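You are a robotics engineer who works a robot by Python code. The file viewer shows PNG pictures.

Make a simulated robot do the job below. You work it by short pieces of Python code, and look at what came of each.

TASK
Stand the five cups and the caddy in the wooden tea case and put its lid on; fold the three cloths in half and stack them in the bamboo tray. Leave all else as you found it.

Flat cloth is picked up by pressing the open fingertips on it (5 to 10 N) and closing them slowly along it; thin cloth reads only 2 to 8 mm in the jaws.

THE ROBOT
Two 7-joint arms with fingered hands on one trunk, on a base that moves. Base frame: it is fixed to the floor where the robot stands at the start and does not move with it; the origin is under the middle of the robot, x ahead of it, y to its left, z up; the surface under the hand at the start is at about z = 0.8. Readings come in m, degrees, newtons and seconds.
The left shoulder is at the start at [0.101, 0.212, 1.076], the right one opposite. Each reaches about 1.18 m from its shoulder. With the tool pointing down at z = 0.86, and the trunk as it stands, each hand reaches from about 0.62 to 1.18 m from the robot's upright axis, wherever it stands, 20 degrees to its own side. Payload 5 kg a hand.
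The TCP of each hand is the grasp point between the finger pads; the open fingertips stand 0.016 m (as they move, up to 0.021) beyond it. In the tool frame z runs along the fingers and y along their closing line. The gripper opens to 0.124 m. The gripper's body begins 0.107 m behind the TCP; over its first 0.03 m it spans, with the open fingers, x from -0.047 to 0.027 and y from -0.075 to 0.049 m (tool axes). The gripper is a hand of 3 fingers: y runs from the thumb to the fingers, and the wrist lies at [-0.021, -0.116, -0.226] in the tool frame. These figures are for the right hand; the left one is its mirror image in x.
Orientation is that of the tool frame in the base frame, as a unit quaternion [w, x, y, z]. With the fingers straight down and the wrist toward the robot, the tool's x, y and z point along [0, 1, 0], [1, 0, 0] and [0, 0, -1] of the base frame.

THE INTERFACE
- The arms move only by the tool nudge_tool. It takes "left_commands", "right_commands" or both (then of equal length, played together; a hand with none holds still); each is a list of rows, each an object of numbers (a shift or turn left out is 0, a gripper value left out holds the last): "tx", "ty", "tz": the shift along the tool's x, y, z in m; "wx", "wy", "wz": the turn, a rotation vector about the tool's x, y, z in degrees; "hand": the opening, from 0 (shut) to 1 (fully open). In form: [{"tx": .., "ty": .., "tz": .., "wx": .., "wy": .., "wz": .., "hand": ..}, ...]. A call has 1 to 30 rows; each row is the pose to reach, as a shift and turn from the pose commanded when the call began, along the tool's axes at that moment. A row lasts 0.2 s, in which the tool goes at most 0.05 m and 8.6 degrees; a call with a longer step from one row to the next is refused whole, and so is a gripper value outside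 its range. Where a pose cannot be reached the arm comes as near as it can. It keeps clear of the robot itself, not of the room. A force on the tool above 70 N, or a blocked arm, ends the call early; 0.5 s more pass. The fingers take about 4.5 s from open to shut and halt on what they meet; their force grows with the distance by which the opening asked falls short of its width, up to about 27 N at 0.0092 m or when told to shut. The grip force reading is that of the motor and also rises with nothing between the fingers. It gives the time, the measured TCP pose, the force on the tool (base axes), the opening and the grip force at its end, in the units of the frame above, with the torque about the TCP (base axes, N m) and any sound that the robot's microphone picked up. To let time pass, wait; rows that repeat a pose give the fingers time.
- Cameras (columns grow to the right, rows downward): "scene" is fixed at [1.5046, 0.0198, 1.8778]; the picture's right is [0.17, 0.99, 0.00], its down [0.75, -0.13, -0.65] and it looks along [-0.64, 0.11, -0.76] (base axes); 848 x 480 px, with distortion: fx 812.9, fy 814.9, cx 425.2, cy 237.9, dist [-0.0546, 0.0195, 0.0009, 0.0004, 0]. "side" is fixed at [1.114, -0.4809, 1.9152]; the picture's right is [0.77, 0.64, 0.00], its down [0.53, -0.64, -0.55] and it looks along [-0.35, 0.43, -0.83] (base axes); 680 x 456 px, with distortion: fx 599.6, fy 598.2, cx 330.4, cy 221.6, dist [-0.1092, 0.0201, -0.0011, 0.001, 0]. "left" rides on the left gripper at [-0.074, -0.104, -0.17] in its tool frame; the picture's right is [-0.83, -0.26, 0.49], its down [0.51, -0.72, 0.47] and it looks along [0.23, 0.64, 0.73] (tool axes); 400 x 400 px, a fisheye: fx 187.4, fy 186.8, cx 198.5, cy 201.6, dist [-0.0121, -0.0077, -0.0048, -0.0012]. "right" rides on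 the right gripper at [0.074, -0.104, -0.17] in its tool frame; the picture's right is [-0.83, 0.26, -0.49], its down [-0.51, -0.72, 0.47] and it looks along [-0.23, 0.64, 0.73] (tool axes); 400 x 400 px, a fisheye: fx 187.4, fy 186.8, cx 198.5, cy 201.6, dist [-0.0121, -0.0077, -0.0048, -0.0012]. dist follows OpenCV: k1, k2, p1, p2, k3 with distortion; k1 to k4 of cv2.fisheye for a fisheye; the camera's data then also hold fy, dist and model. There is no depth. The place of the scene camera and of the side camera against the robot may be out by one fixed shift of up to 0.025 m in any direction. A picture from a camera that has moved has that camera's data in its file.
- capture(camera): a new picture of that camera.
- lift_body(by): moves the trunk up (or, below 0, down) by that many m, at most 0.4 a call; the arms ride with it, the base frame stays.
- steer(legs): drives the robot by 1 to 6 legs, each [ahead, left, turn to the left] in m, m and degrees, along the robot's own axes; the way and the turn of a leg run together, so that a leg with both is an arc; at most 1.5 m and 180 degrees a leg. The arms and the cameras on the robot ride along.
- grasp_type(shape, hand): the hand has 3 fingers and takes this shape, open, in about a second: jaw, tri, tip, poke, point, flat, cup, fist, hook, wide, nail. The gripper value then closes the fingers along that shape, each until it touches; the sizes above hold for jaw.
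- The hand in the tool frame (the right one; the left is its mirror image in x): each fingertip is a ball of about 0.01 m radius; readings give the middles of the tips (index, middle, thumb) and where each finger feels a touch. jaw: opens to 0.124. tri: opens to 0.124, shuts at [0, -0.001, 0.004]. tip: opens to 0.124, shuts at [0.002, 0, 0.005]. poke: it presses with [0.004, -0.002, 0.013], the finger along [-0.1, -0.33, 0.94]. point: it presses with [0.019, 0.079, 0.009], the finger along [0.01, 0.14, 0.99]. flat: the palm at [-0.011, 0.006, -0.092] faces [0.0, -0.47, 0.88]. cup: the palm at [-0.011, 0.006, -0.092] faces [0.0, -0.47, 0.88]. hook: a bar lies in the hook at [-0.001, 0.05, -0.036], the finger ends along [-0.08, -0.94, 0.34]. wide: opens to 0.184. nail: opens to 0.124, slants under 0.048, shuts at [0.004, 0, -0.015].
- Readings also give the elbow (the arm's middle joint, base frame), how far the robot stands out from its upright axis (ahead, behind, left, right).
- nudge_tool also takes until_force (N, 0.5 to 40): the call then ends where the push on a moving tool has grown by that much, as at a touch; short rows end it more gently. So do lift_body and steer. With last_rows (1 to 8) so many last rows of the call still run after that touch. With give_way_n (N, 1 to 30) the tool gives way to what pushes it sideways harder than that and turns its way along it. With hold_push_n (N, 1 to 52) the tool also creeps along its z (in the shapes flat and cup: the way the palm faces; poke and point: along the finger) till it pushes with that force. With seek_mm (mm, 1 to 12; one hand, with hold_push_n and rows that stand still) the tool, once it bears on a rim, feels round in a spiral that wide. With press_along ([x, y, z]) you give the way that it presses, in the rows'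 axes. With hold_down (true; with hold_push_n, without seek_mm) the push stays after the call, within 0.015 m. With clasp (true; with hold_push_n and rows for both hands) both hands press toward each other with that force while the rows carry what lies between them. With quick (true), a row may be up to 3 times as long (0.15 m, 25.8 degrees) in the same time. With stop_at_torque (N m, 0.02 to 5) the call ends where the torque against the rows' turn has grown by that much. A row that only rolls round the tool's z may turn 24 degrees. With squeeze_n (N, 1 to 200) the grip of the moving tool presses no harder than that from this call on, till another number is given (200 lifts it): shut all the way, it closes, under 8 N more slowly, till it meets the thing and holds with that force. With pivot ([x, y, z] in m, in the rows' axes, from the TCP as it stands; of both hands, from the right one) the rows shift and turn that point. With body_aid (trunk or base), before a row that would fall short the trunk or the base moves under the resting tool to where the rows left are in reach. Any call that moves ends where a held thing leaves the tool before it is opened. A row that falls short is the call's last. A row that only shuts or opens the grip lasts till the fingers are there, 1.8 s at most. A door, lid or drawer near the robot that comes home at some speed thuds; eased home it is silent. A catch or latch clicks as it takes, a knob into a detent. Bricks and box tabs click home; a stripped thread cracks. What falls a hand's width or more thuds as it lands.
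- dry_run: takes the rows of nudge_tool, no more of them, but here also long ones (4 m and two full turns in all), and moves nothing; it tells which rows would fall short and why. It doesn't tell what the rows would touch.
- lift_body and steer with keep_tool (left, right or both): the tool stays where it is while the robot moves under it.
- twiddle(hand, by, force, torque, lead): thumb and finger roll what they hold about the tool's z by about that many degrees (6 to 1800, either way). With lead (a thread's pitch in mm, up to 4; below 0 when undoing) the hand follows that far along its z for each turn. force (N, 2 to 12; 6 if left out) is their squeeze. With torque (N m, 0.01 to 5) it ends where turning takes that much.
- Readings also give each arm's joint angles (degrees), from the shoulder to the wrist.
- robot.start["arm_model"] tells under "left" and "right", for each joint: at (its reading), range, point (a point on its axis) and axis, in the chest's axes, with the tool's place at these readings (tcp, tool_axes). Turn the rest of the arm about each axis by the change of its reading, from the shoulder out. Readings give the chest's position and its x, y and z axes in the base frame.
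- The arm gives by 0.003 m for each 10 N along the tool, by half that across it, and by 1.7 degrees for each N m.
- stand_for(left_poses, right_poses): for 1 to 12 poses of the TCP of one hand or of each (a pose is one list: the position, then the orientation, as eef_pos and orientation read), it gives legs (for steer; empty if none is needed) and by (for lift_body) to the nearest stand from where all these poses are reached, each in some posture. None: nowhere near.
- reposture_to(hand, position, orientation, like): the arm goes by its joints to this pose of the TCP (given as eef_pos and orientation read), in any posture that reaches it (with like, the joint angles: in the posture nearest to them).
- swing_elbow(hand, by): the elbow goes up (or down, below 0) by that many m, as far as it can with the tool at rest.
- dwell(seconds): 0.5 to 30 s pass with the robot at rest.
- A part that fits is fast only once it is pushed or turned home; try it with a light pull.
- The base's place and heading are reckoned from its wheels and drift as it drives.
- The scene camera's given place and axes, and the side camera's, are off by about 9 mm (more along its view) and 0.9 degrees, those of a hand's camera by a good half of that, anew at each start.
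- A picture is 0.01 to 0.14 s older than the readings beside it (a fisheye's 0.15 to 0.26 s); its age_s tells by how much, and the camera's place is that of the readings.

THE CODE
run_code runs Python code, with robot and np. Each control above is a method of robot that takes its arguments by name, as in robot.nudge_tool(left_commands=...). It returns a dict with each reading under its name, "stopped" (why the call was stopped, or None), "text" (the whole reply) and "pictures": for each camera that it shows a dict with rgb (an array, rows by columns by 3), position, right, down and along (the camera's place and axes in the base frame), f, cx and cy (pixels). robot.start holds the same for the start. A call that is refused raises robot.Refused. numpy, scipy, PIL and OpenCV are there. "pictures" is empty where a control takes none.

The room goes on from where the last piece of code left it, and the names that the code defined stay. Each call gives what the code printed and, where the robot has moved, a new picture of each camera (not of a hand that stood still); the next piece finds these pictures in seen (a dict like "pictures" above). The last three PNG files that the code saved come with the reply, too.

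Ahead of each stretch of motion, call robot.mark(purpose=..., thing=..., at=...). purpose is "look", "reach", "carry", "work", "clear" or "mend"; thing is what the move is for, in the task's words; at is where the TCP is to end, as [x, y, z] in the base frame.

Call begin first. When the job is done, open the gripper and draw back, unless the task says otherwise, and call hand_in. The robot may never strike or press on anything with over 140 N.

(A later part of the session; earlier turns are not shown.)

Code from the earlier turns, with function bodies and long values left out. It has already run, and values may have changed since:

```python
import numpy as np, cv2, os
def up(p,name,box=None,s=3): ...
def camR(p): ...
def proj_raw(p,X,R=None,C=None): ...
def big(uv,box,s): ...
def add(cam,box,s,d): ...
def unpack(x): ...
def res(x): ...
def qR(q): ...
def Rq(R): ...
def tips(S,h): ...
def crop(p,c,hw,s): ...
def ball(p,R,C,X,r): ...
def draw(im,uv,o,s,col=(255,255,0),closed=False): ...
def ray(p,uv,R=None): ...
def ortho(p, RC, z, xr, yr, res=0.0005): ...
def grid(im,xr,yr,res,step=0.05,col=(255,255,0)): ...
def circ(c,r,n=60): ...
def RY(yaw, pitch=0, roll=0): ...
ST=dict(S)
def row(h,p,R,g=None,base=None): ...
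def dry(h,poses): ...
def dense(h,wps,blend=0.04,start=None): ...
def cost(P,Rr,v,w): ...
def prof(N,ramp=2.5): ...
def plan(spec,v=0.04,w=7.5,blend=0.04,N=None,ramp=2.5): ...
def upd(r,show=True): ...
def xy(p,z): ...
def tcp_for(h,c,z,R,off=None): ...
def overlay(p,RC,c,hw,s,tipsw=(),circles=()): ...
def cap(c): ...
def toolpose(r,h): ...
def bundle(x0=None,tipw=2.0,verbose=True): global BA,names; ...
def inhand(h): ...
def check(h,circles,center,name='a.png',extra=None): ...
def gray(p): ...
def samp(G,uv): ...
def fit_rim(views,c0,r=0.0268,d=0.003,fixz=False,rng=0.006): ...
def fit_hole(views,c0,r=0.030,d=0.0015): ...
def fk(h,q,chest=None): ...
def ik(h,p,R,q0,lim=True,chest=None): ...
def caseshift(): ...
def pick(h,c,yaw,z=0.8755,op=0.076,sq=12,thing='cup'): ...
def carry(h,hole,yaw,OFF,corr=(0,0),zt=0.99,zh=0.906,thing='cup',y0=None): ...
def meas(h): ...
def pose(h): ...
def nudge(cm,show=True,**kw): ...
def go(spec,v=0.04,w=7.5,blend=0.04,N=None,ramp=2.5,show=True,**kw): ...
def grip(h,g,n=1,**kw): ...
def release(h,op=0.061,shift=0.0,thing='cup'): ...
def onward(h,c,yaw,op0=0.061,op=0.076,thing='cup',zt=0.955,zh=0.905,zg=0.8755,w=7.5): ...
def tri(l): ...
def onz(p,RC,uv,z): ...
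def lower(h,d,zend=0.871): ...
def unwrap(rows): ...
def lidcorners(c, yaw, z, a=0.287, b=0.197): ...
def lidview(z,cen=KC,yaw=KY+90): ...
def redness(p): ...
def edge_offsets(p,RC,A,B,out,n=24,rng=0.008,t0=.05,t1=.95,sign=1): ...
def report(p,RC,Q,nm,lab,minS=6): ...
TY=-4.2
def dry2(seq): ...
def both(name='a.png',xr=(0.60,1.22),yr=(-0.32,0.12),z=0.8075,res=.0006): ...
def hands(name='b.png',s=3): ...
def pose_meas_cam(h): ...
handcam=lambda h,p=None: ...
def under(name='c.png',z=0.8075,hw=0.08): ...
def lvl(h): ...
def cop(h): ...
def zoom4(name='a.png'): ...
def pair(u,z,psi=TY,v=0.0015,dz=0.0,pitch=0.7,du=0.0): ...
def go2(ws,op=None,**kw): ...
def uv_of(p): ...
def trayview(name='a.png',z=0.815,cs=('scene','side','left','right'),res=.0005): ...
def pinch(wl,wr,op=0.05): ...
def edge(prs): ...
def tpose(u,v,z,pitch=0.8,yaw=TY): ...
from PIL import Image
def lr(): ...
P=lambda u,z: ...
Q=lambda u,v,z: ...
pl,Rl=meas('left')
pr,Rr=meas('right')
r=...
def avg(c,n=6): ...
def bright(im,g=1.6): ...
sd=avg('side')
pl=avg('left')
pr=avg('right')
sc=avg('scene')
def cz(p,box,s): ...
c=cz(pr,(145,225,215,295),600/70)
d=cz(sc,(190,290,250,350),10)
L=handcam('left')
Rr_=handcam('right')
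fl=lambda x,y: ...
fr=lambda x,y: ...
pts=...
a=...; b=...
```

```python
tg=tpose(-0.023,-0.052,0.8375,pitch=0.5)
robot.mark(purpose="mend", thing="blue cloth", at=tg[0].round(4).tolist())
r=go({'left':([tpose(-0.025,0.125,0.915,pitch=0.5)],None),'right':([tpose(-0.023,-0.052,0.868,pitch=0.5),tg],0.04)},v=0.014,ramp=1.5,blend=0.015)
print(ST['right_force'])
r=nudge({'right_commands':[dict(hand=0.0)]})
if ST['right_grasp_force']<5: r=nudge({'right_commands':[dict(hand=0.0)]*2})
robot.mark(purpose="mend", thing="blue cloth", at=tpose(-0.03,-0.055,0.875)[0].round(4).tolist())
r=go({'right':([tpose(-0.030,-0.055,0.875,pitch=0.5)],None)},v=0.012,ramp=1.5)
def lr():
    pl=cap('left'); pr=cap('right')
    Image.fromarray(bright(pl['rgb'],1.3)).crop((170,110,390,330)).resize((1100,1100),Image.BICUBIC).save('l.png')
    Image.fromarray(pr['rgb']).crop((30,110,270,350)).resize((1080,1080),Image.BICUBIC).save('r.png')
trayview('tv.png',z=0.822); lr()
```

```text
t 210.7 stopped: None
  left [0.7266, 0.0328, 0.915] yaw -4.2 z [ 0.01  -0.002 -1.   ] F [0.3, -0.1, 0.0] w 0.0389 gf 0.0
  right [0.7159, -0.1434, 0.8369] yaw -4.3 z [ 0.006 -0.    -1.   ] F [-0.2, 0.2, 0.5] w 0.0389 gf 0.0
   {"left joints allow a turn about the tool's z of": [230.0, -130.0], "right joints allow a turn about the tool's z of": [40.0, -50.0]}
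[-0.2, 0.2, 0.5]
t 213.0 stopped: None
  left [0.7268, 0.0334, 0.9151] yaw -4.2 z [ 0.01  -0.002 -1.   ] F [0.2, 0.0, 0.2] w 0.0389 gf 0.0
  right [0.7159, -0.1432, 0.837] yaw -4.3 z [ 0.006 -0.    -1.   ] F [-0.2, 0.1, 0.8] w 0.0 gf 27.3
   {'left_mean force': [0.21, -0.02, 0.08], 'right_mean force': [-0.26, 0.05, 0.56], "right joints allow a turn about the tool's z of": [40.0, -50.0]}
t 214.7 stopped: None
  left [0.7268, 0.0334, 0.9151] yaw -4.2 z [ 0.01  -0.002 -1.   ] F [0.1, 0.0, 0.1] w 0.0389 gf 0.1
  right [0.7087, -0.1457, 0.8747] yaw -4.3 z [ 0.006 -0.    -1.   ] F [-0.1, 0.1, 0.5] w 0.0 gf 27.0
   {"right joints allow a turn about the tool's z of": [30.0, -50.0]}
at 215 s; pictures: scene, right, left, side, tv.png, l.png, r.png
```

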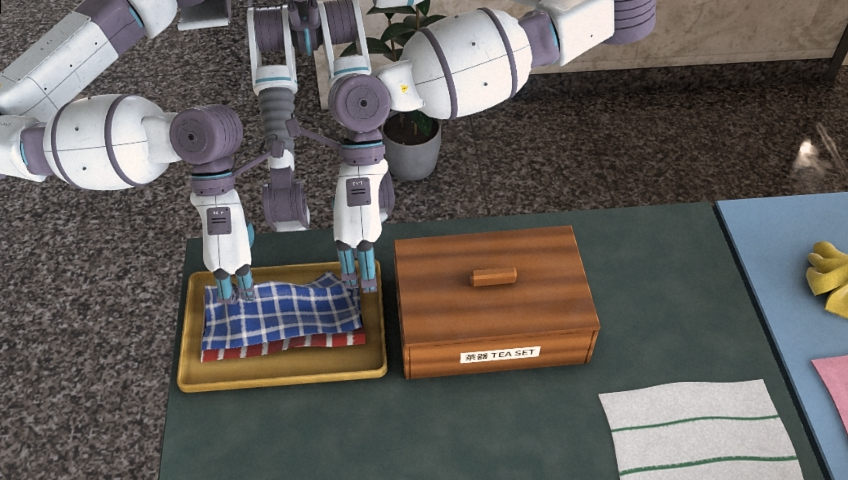

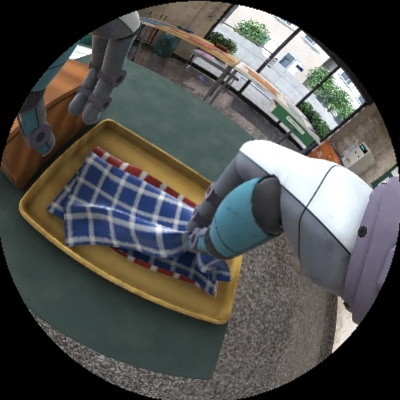

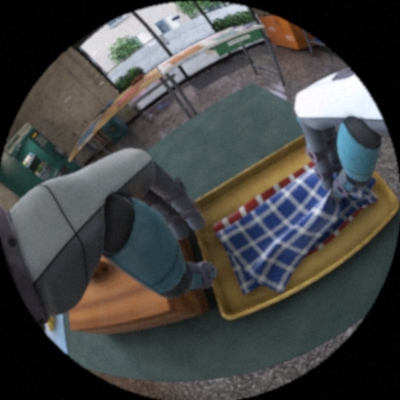

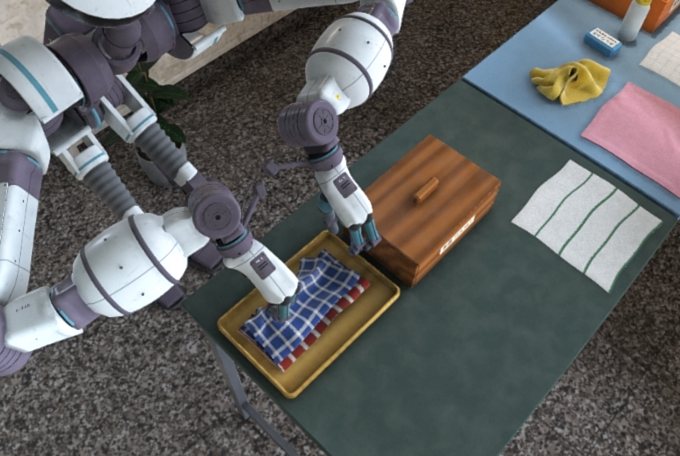

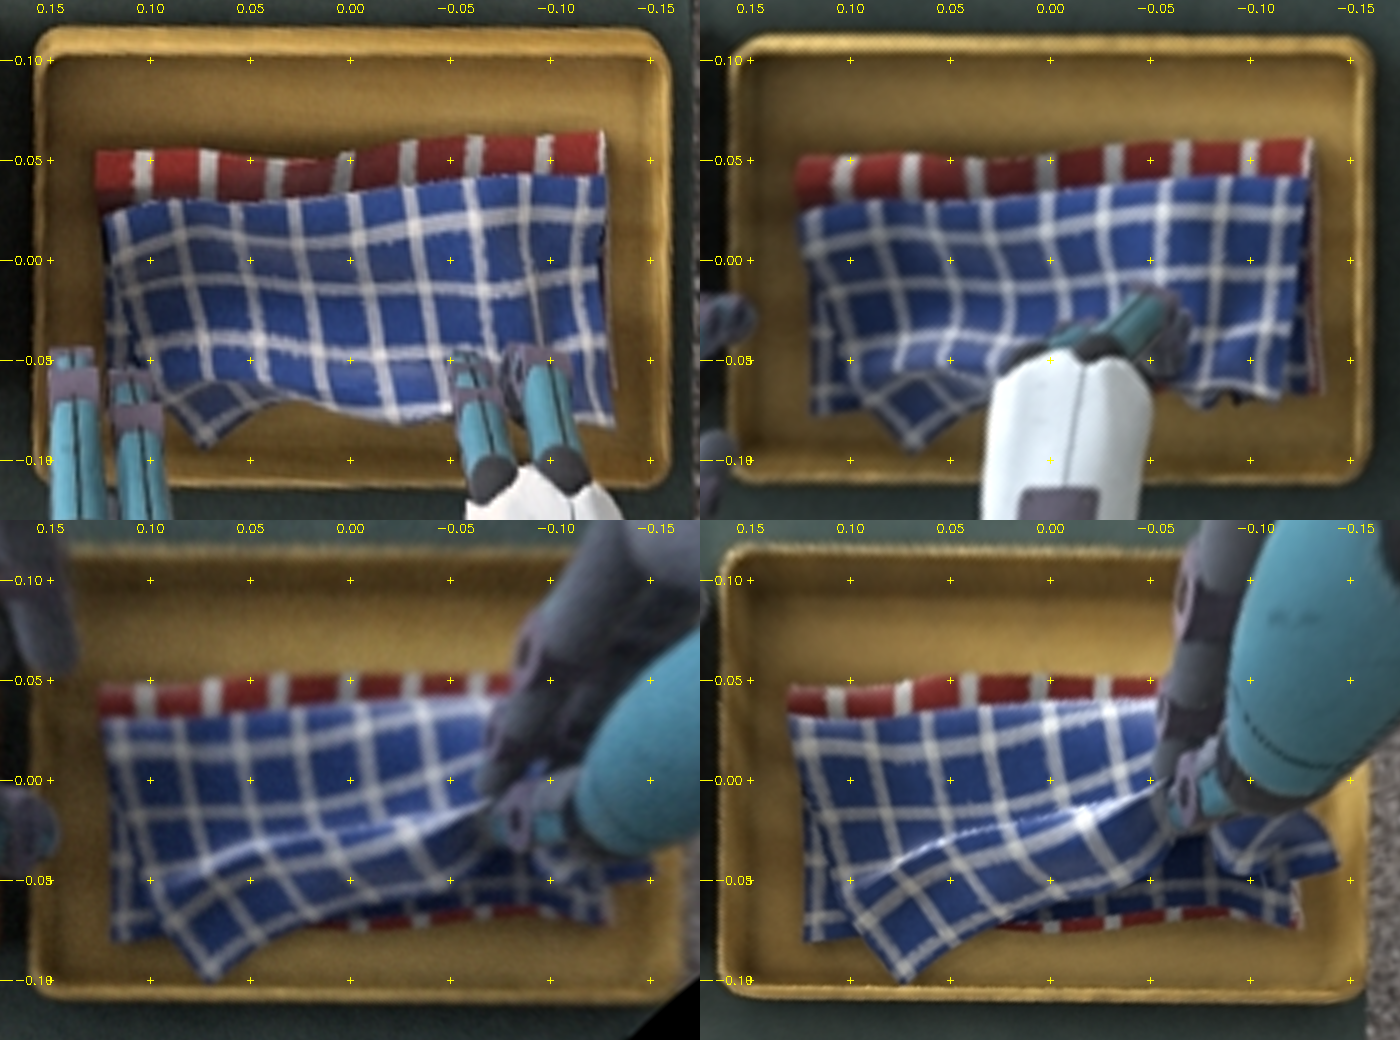

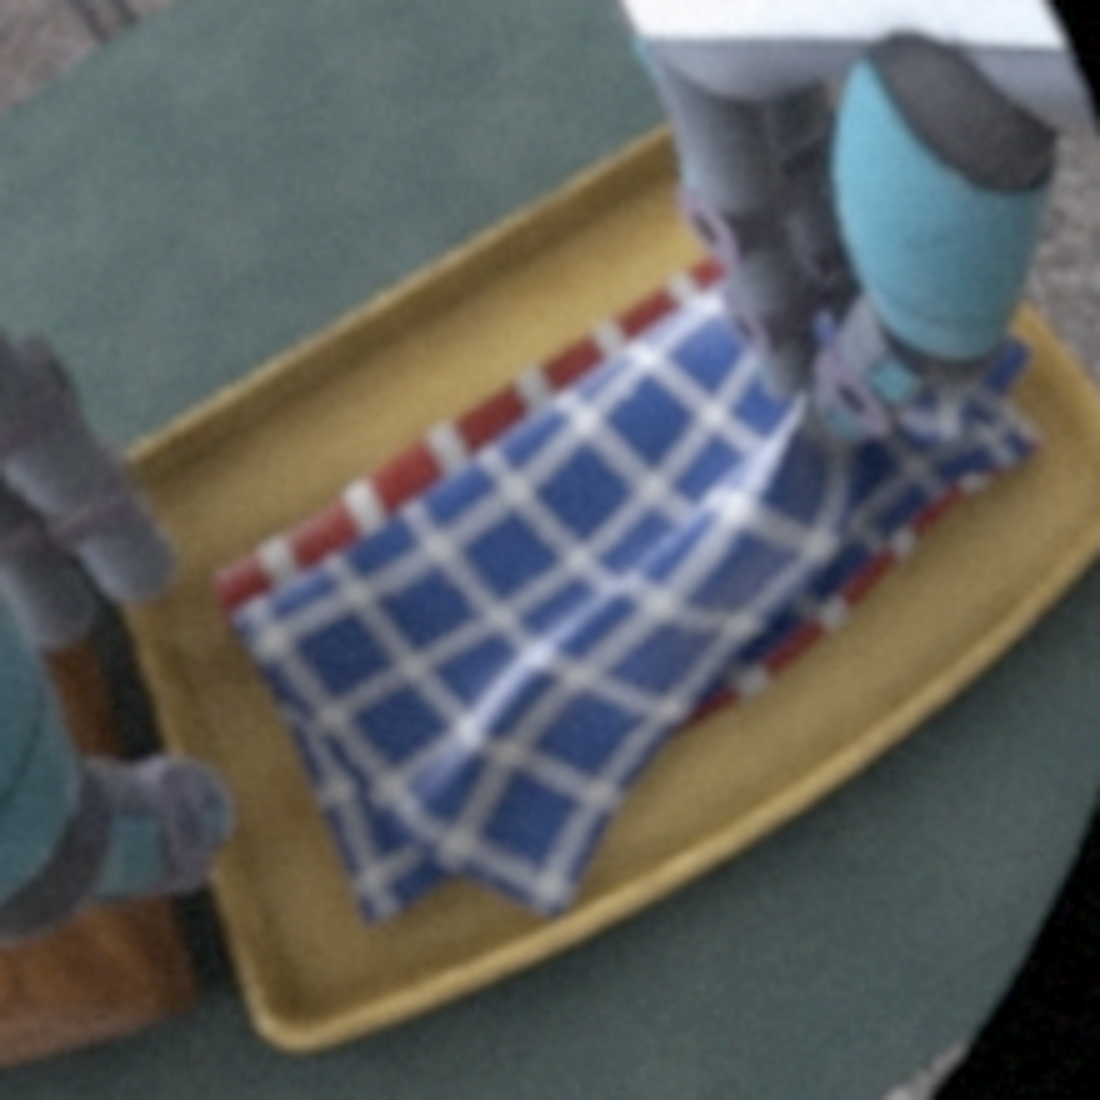

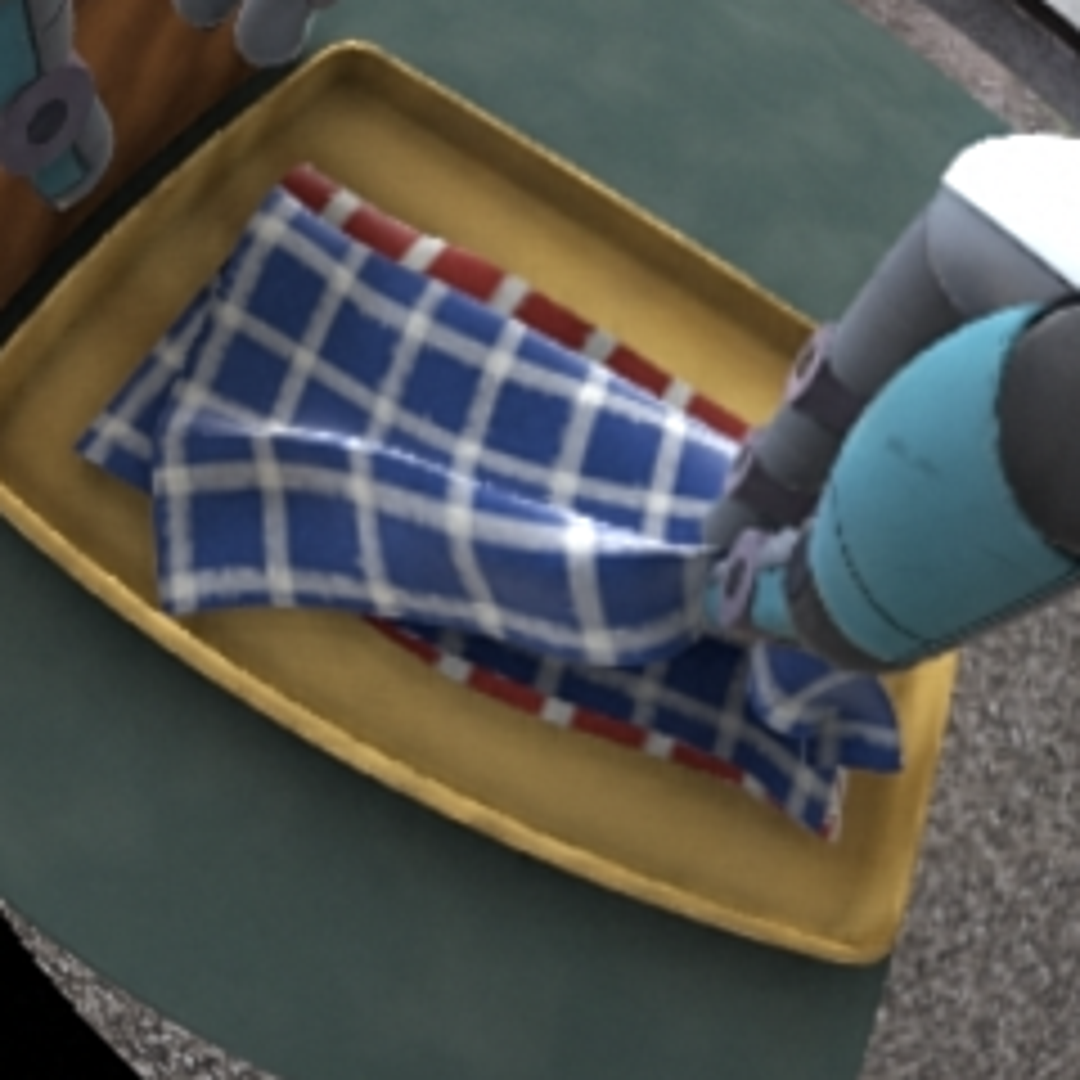

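```python
robot.mark(purpose="mend", thing="blue cloth", at=tpose(-0.018,-0.048,0.838)[0].round(4).tolist())
r=go({'right':([tpose(-0.034,-0.052,0.850,pitch=0.5),tpose(-0.018,-0.048,0.838,pitch=0.5)],None)},v=0.009,ramp=1.5,blend=0.008)
trayview('tv.png',z=0.822); lr()
```

```text
t 216.8 stopped: None
  left [0.7268, 0.0333, 0.9151] yaw -4.2 z [ 0.01  -0.002 -1.   ] F [0.2, 0.0, 0.1] w 0.0389 gf 0.1
  right [0.7206, -0.1401, 0.8373] yaw -4.3 z [ 0.003 -0.    -1.   ] F [-0.3, 0.1, 0.7] w 0.0 gf 26.8
   {"right joints allow a turn about the tool's z of": [40.0, -50.0]}
at 217 s; pictures: scene, right, side, tv.png, l.png, r.png
```

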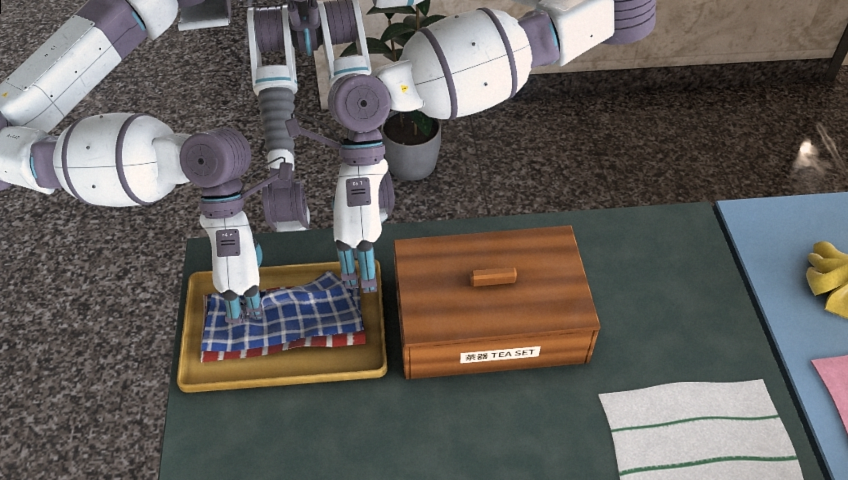

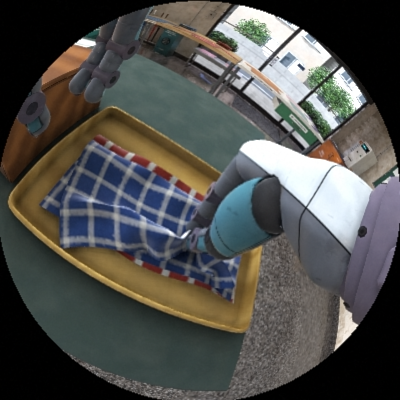

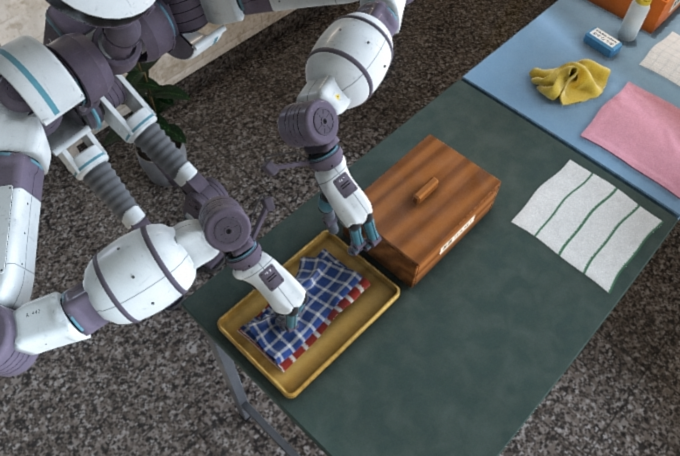

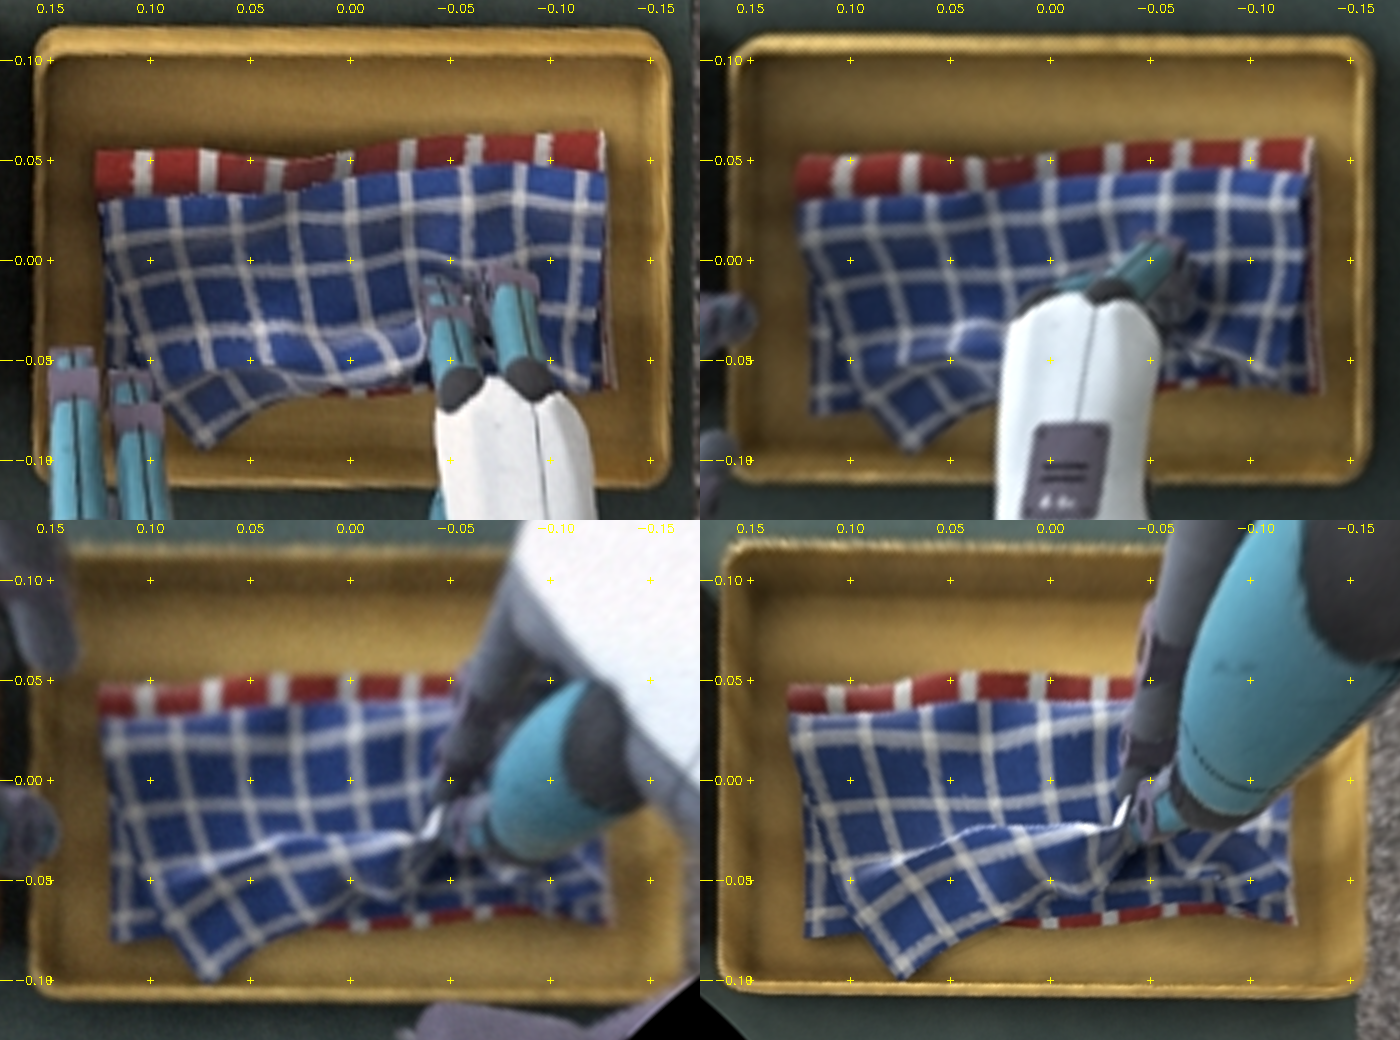

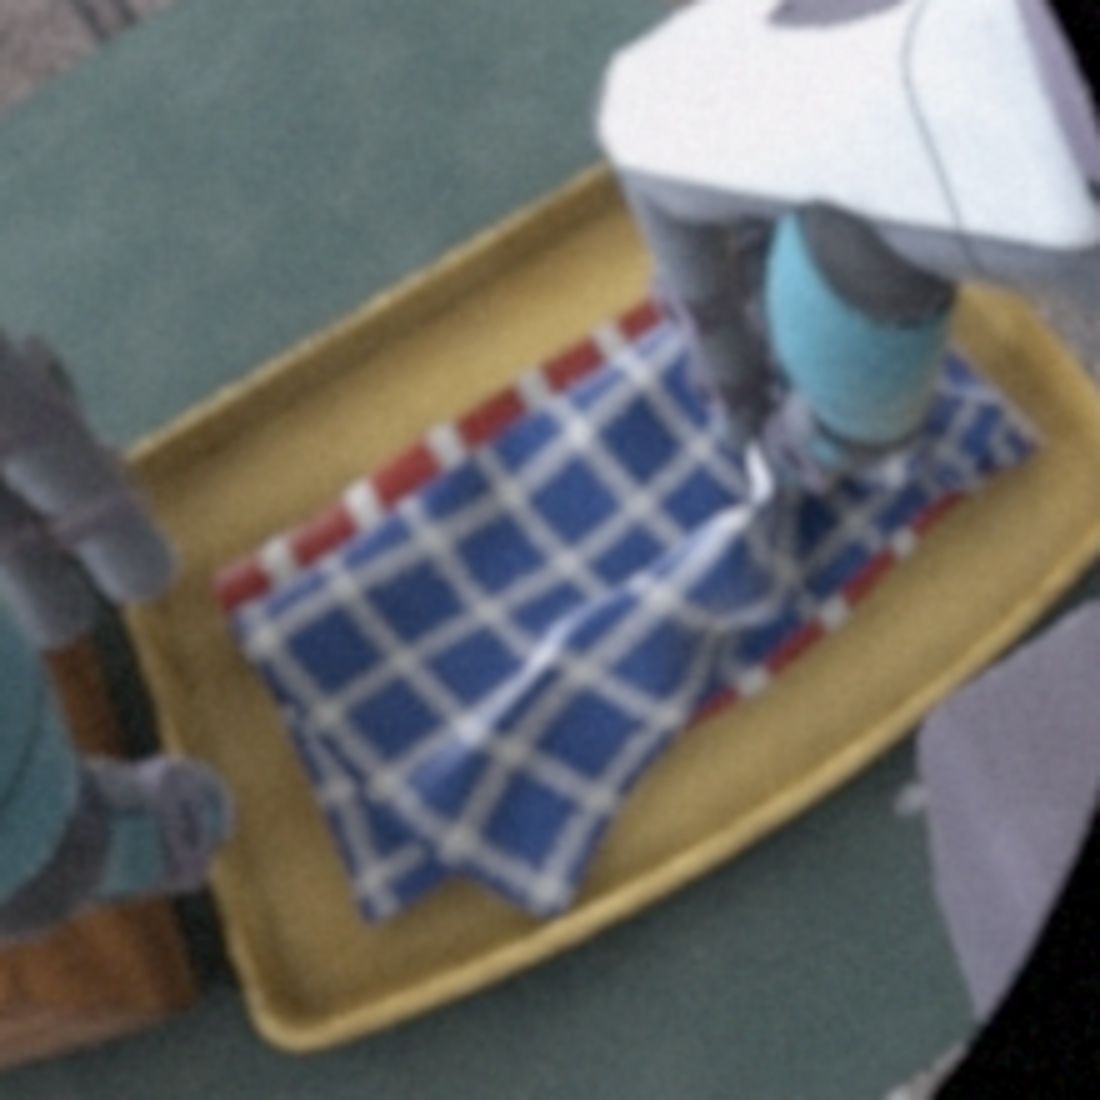

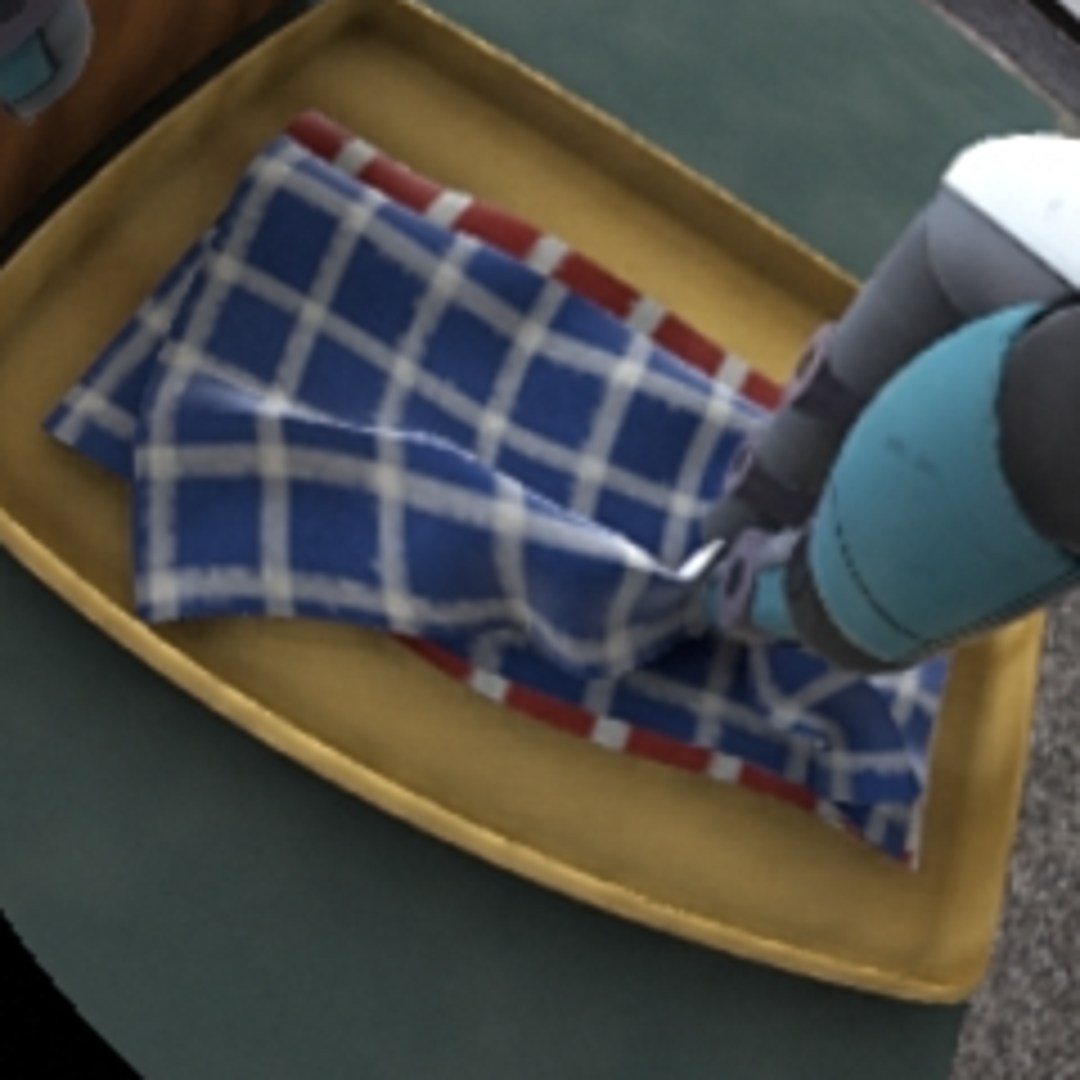

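```python
robot.mark(purpose="mend", thing="blue cloth", at=tpose(-0.026,-0.10,0.865)[0].round(4).tolist())
Q=lambda u,v,z: tpose(u,v,z,pitch=0.5)
r=nudge({'right_commands':[row('right',*Q(-0.021,-0.048,0.841),0.008/0.124),row('right',*Q(-0.021,-0.048,0.841),0.04/0.124)]})
if ST['right_grip_width']<0.035: r=grip('right',0.04)
r=go({'right':([Q(-0.021,-0.048,0.872),Q(-0.026,-0.10,0.868)],0.04)},v=0.016,ramp=1.5,blend=0.012)
if r['stopped']: r=go({'right':([Q(-0.021,-0.048,0.872),Q(-0.026,-0.10,0.868)],0.04)},v=0.016,ramp=1.5,blend=0.012)
trayview('tv.png',z=0.822); lr()
```

```text
t 218.3 stopped: None
  left [0.7268, 0.0334, 0.9151] yaw -4.2 z [ 0.01  -0.002 -1.   ] F [0.1, -0.1, 0.0] w 0.0389 gf 0.1
  right [0.7181, -0.1395, 0.84] yaw -4.3 z [ 0.006 -0.    -1.   ] F [-0.2, 0.1, 0.6] w 0.0383 gf 0.1
   {"right joints allow a turn about the tool's z of": [40.0, -50.0]}
t 220.1 stopped: None
  left [0.7268, 0.0334, 0.9151] yaw -4.2 z [ 0.01  -0.002 -1.   ] F [0.1, 0.0, 0.1] w 0.0389 gf 0.1
  right [0.709, -0.1914, 0.8672] yaw -4.3 z [ 0.006 -0.    -1.   ] F [-0.2, 0.2, 0.5] w 0.0383 gf 0.0
   {"right joints allow a turn about the tool's z of": [300.0, -50.0]}
at 220 s; pictures: scene, right, side, tv.png, l.png, r.png
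```

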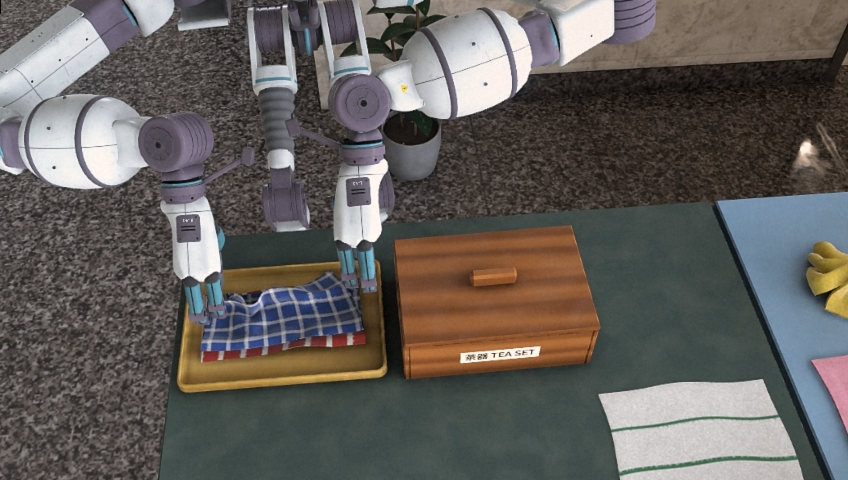

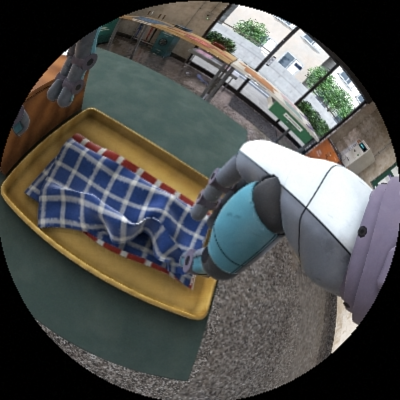

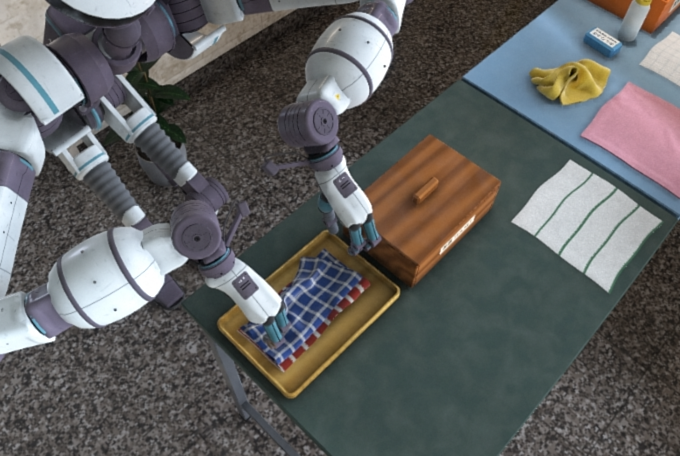

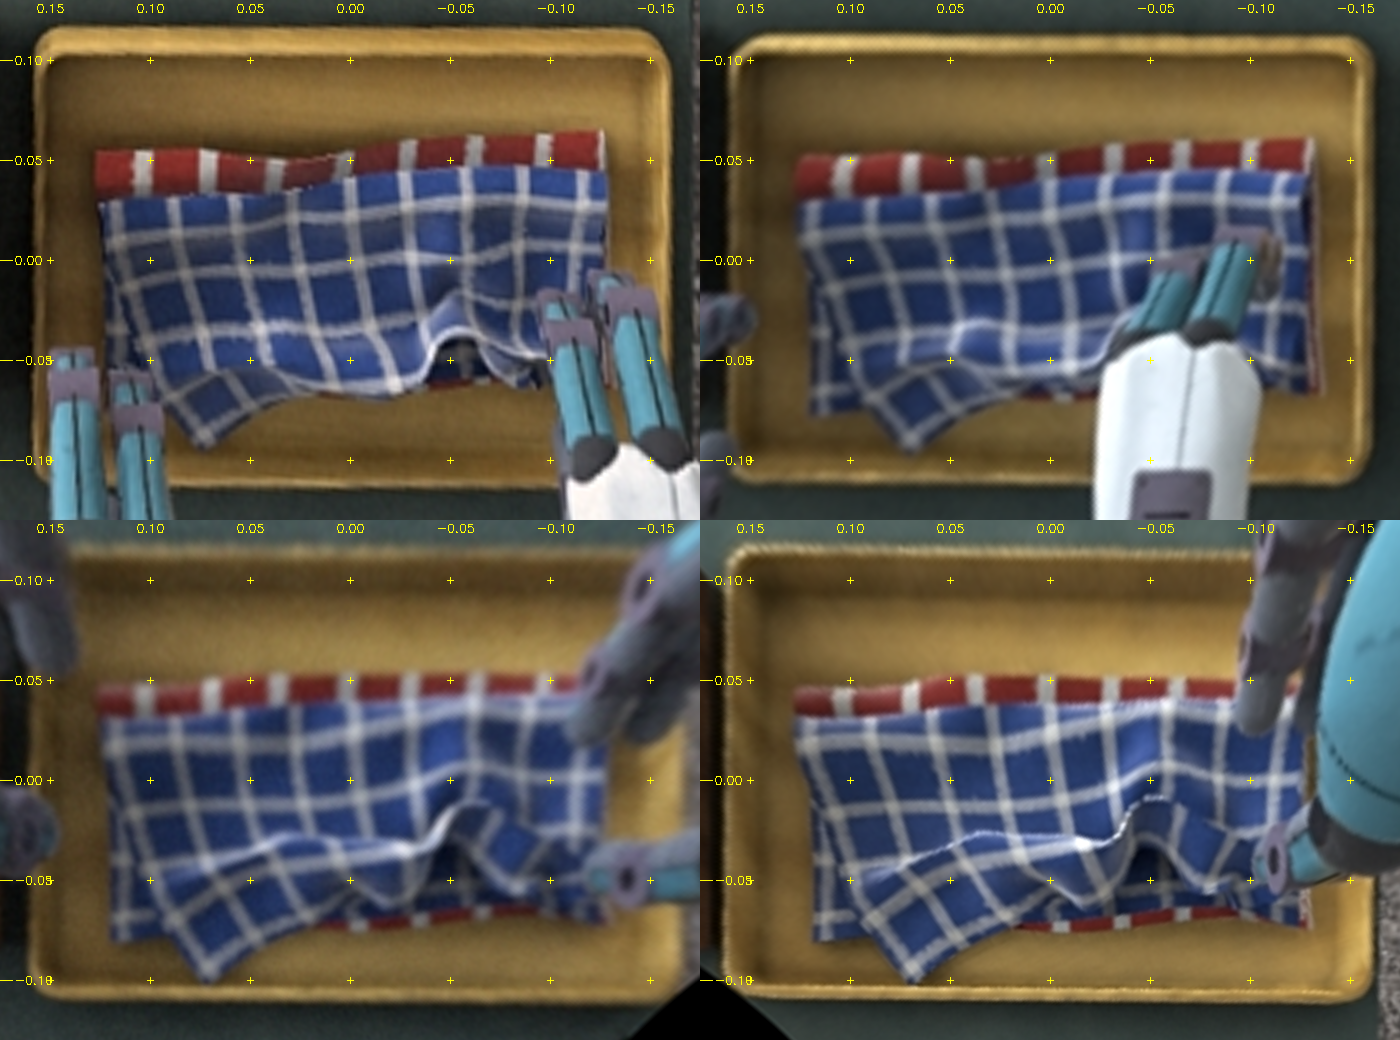

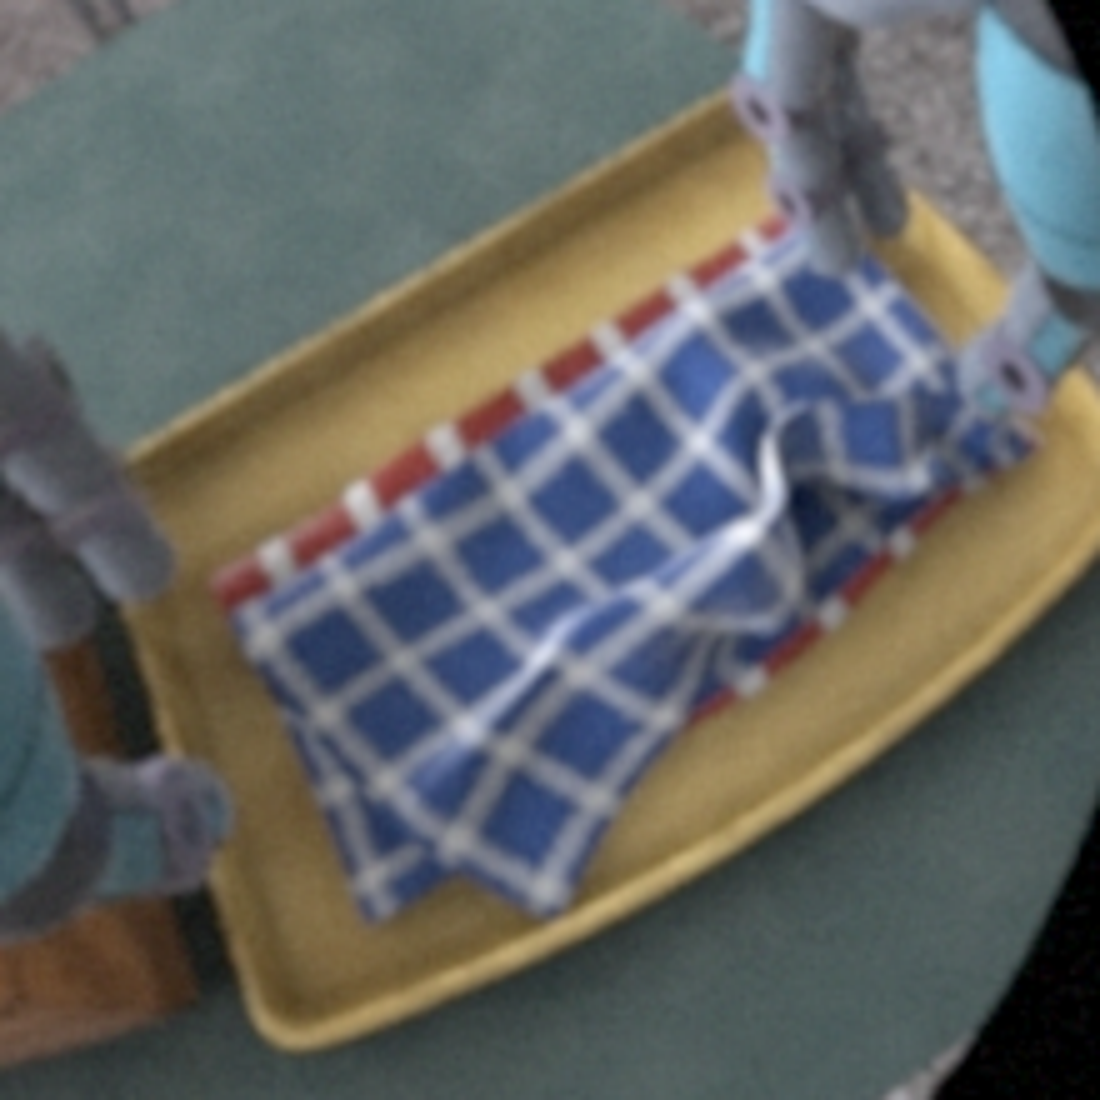

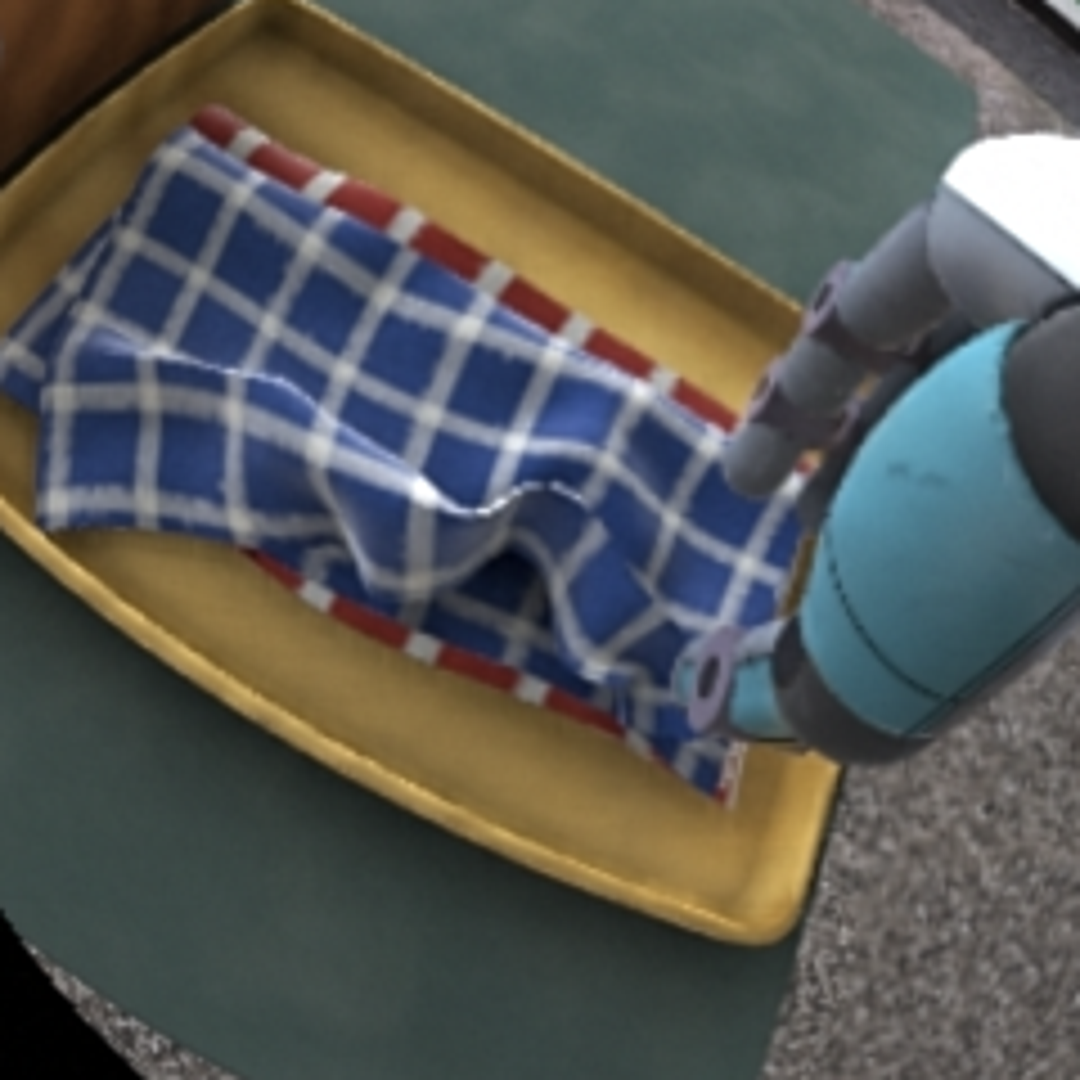

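```python
def thumbpose(h,u,v,zc,pitch,yaw,op=0.04):
    p,R=tpose(u,v,zc,pitch=pitch,yaw=yaw); t=np.array([0,-(op/2+0.0105),0.003])
    return p-R@t,R
Lh=thumbpose('left',-0.065,0.079,0.850,10,TY-10); Ld=thumbpose('left',-0.065,0.079,0.8262,10,TY-10)
Rh=thumbpose('right',-0.050,-0.108,0.850,2.0,TY); Rd=thumbpose('right',-0.050,-0.108,0.8255,2.0,TY)
print(Ld[0],Rd[0])
cm=plan({'left':([Lh,Ld],None),'right':([Rh,Rd],None)},v=0.014,ramp=2,blend=0.015)
print(robot.dry_run(**cm)['text'][:300])
robot.mark(purpose="mend", thing="blue cloth", at=Ld[0].round(4).tolist())
r=nudge(cm); print(cop('left'),cop('right'))
trayview('tv.png',z=0.822); zoom4('z4.png')
```

```text
[ 0.71157423 -0.01669209  0.83445069] [ 0.7145197  -0.19927279  0.82956261]
every row is in reach
left fingertips at the last pose, as now bent (base frame): [[0.738, -0.033, 0.834], [0.745, -0.009, 0.835], [0.683, -0.009, 0.825]]
right fingertips at the last pose, as now bent (base frame): [[0.744, -0.193, 0.825], [0.744, -0.218, 0.825], [0.684, -0.197, 0.824]]
t 222.3 stopped: None
  left [0.7116, -0.0163, 0.8347] yaw -14.1 z [ 0.165 -0.04  -0.985] F [0.3, 0.1, 0.3] w 0.0389 gf 0.1
  right [0.7143, -0.1994, 0.8297] yaw -4.1 z [ 0.034 -0.001 -0.999] F [0.0, 0.1, 2.4] w 0.0386 gf 0.1
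   {"left joints allow a turn about the tool's z of": [50.0, -50.0], "right joints allow a turn about the tool's z of": [300.0, -50.0]}
-0.089 -0.0458
at 222 s; pictures: scene, right, left, side, tv.png, z4.png
```

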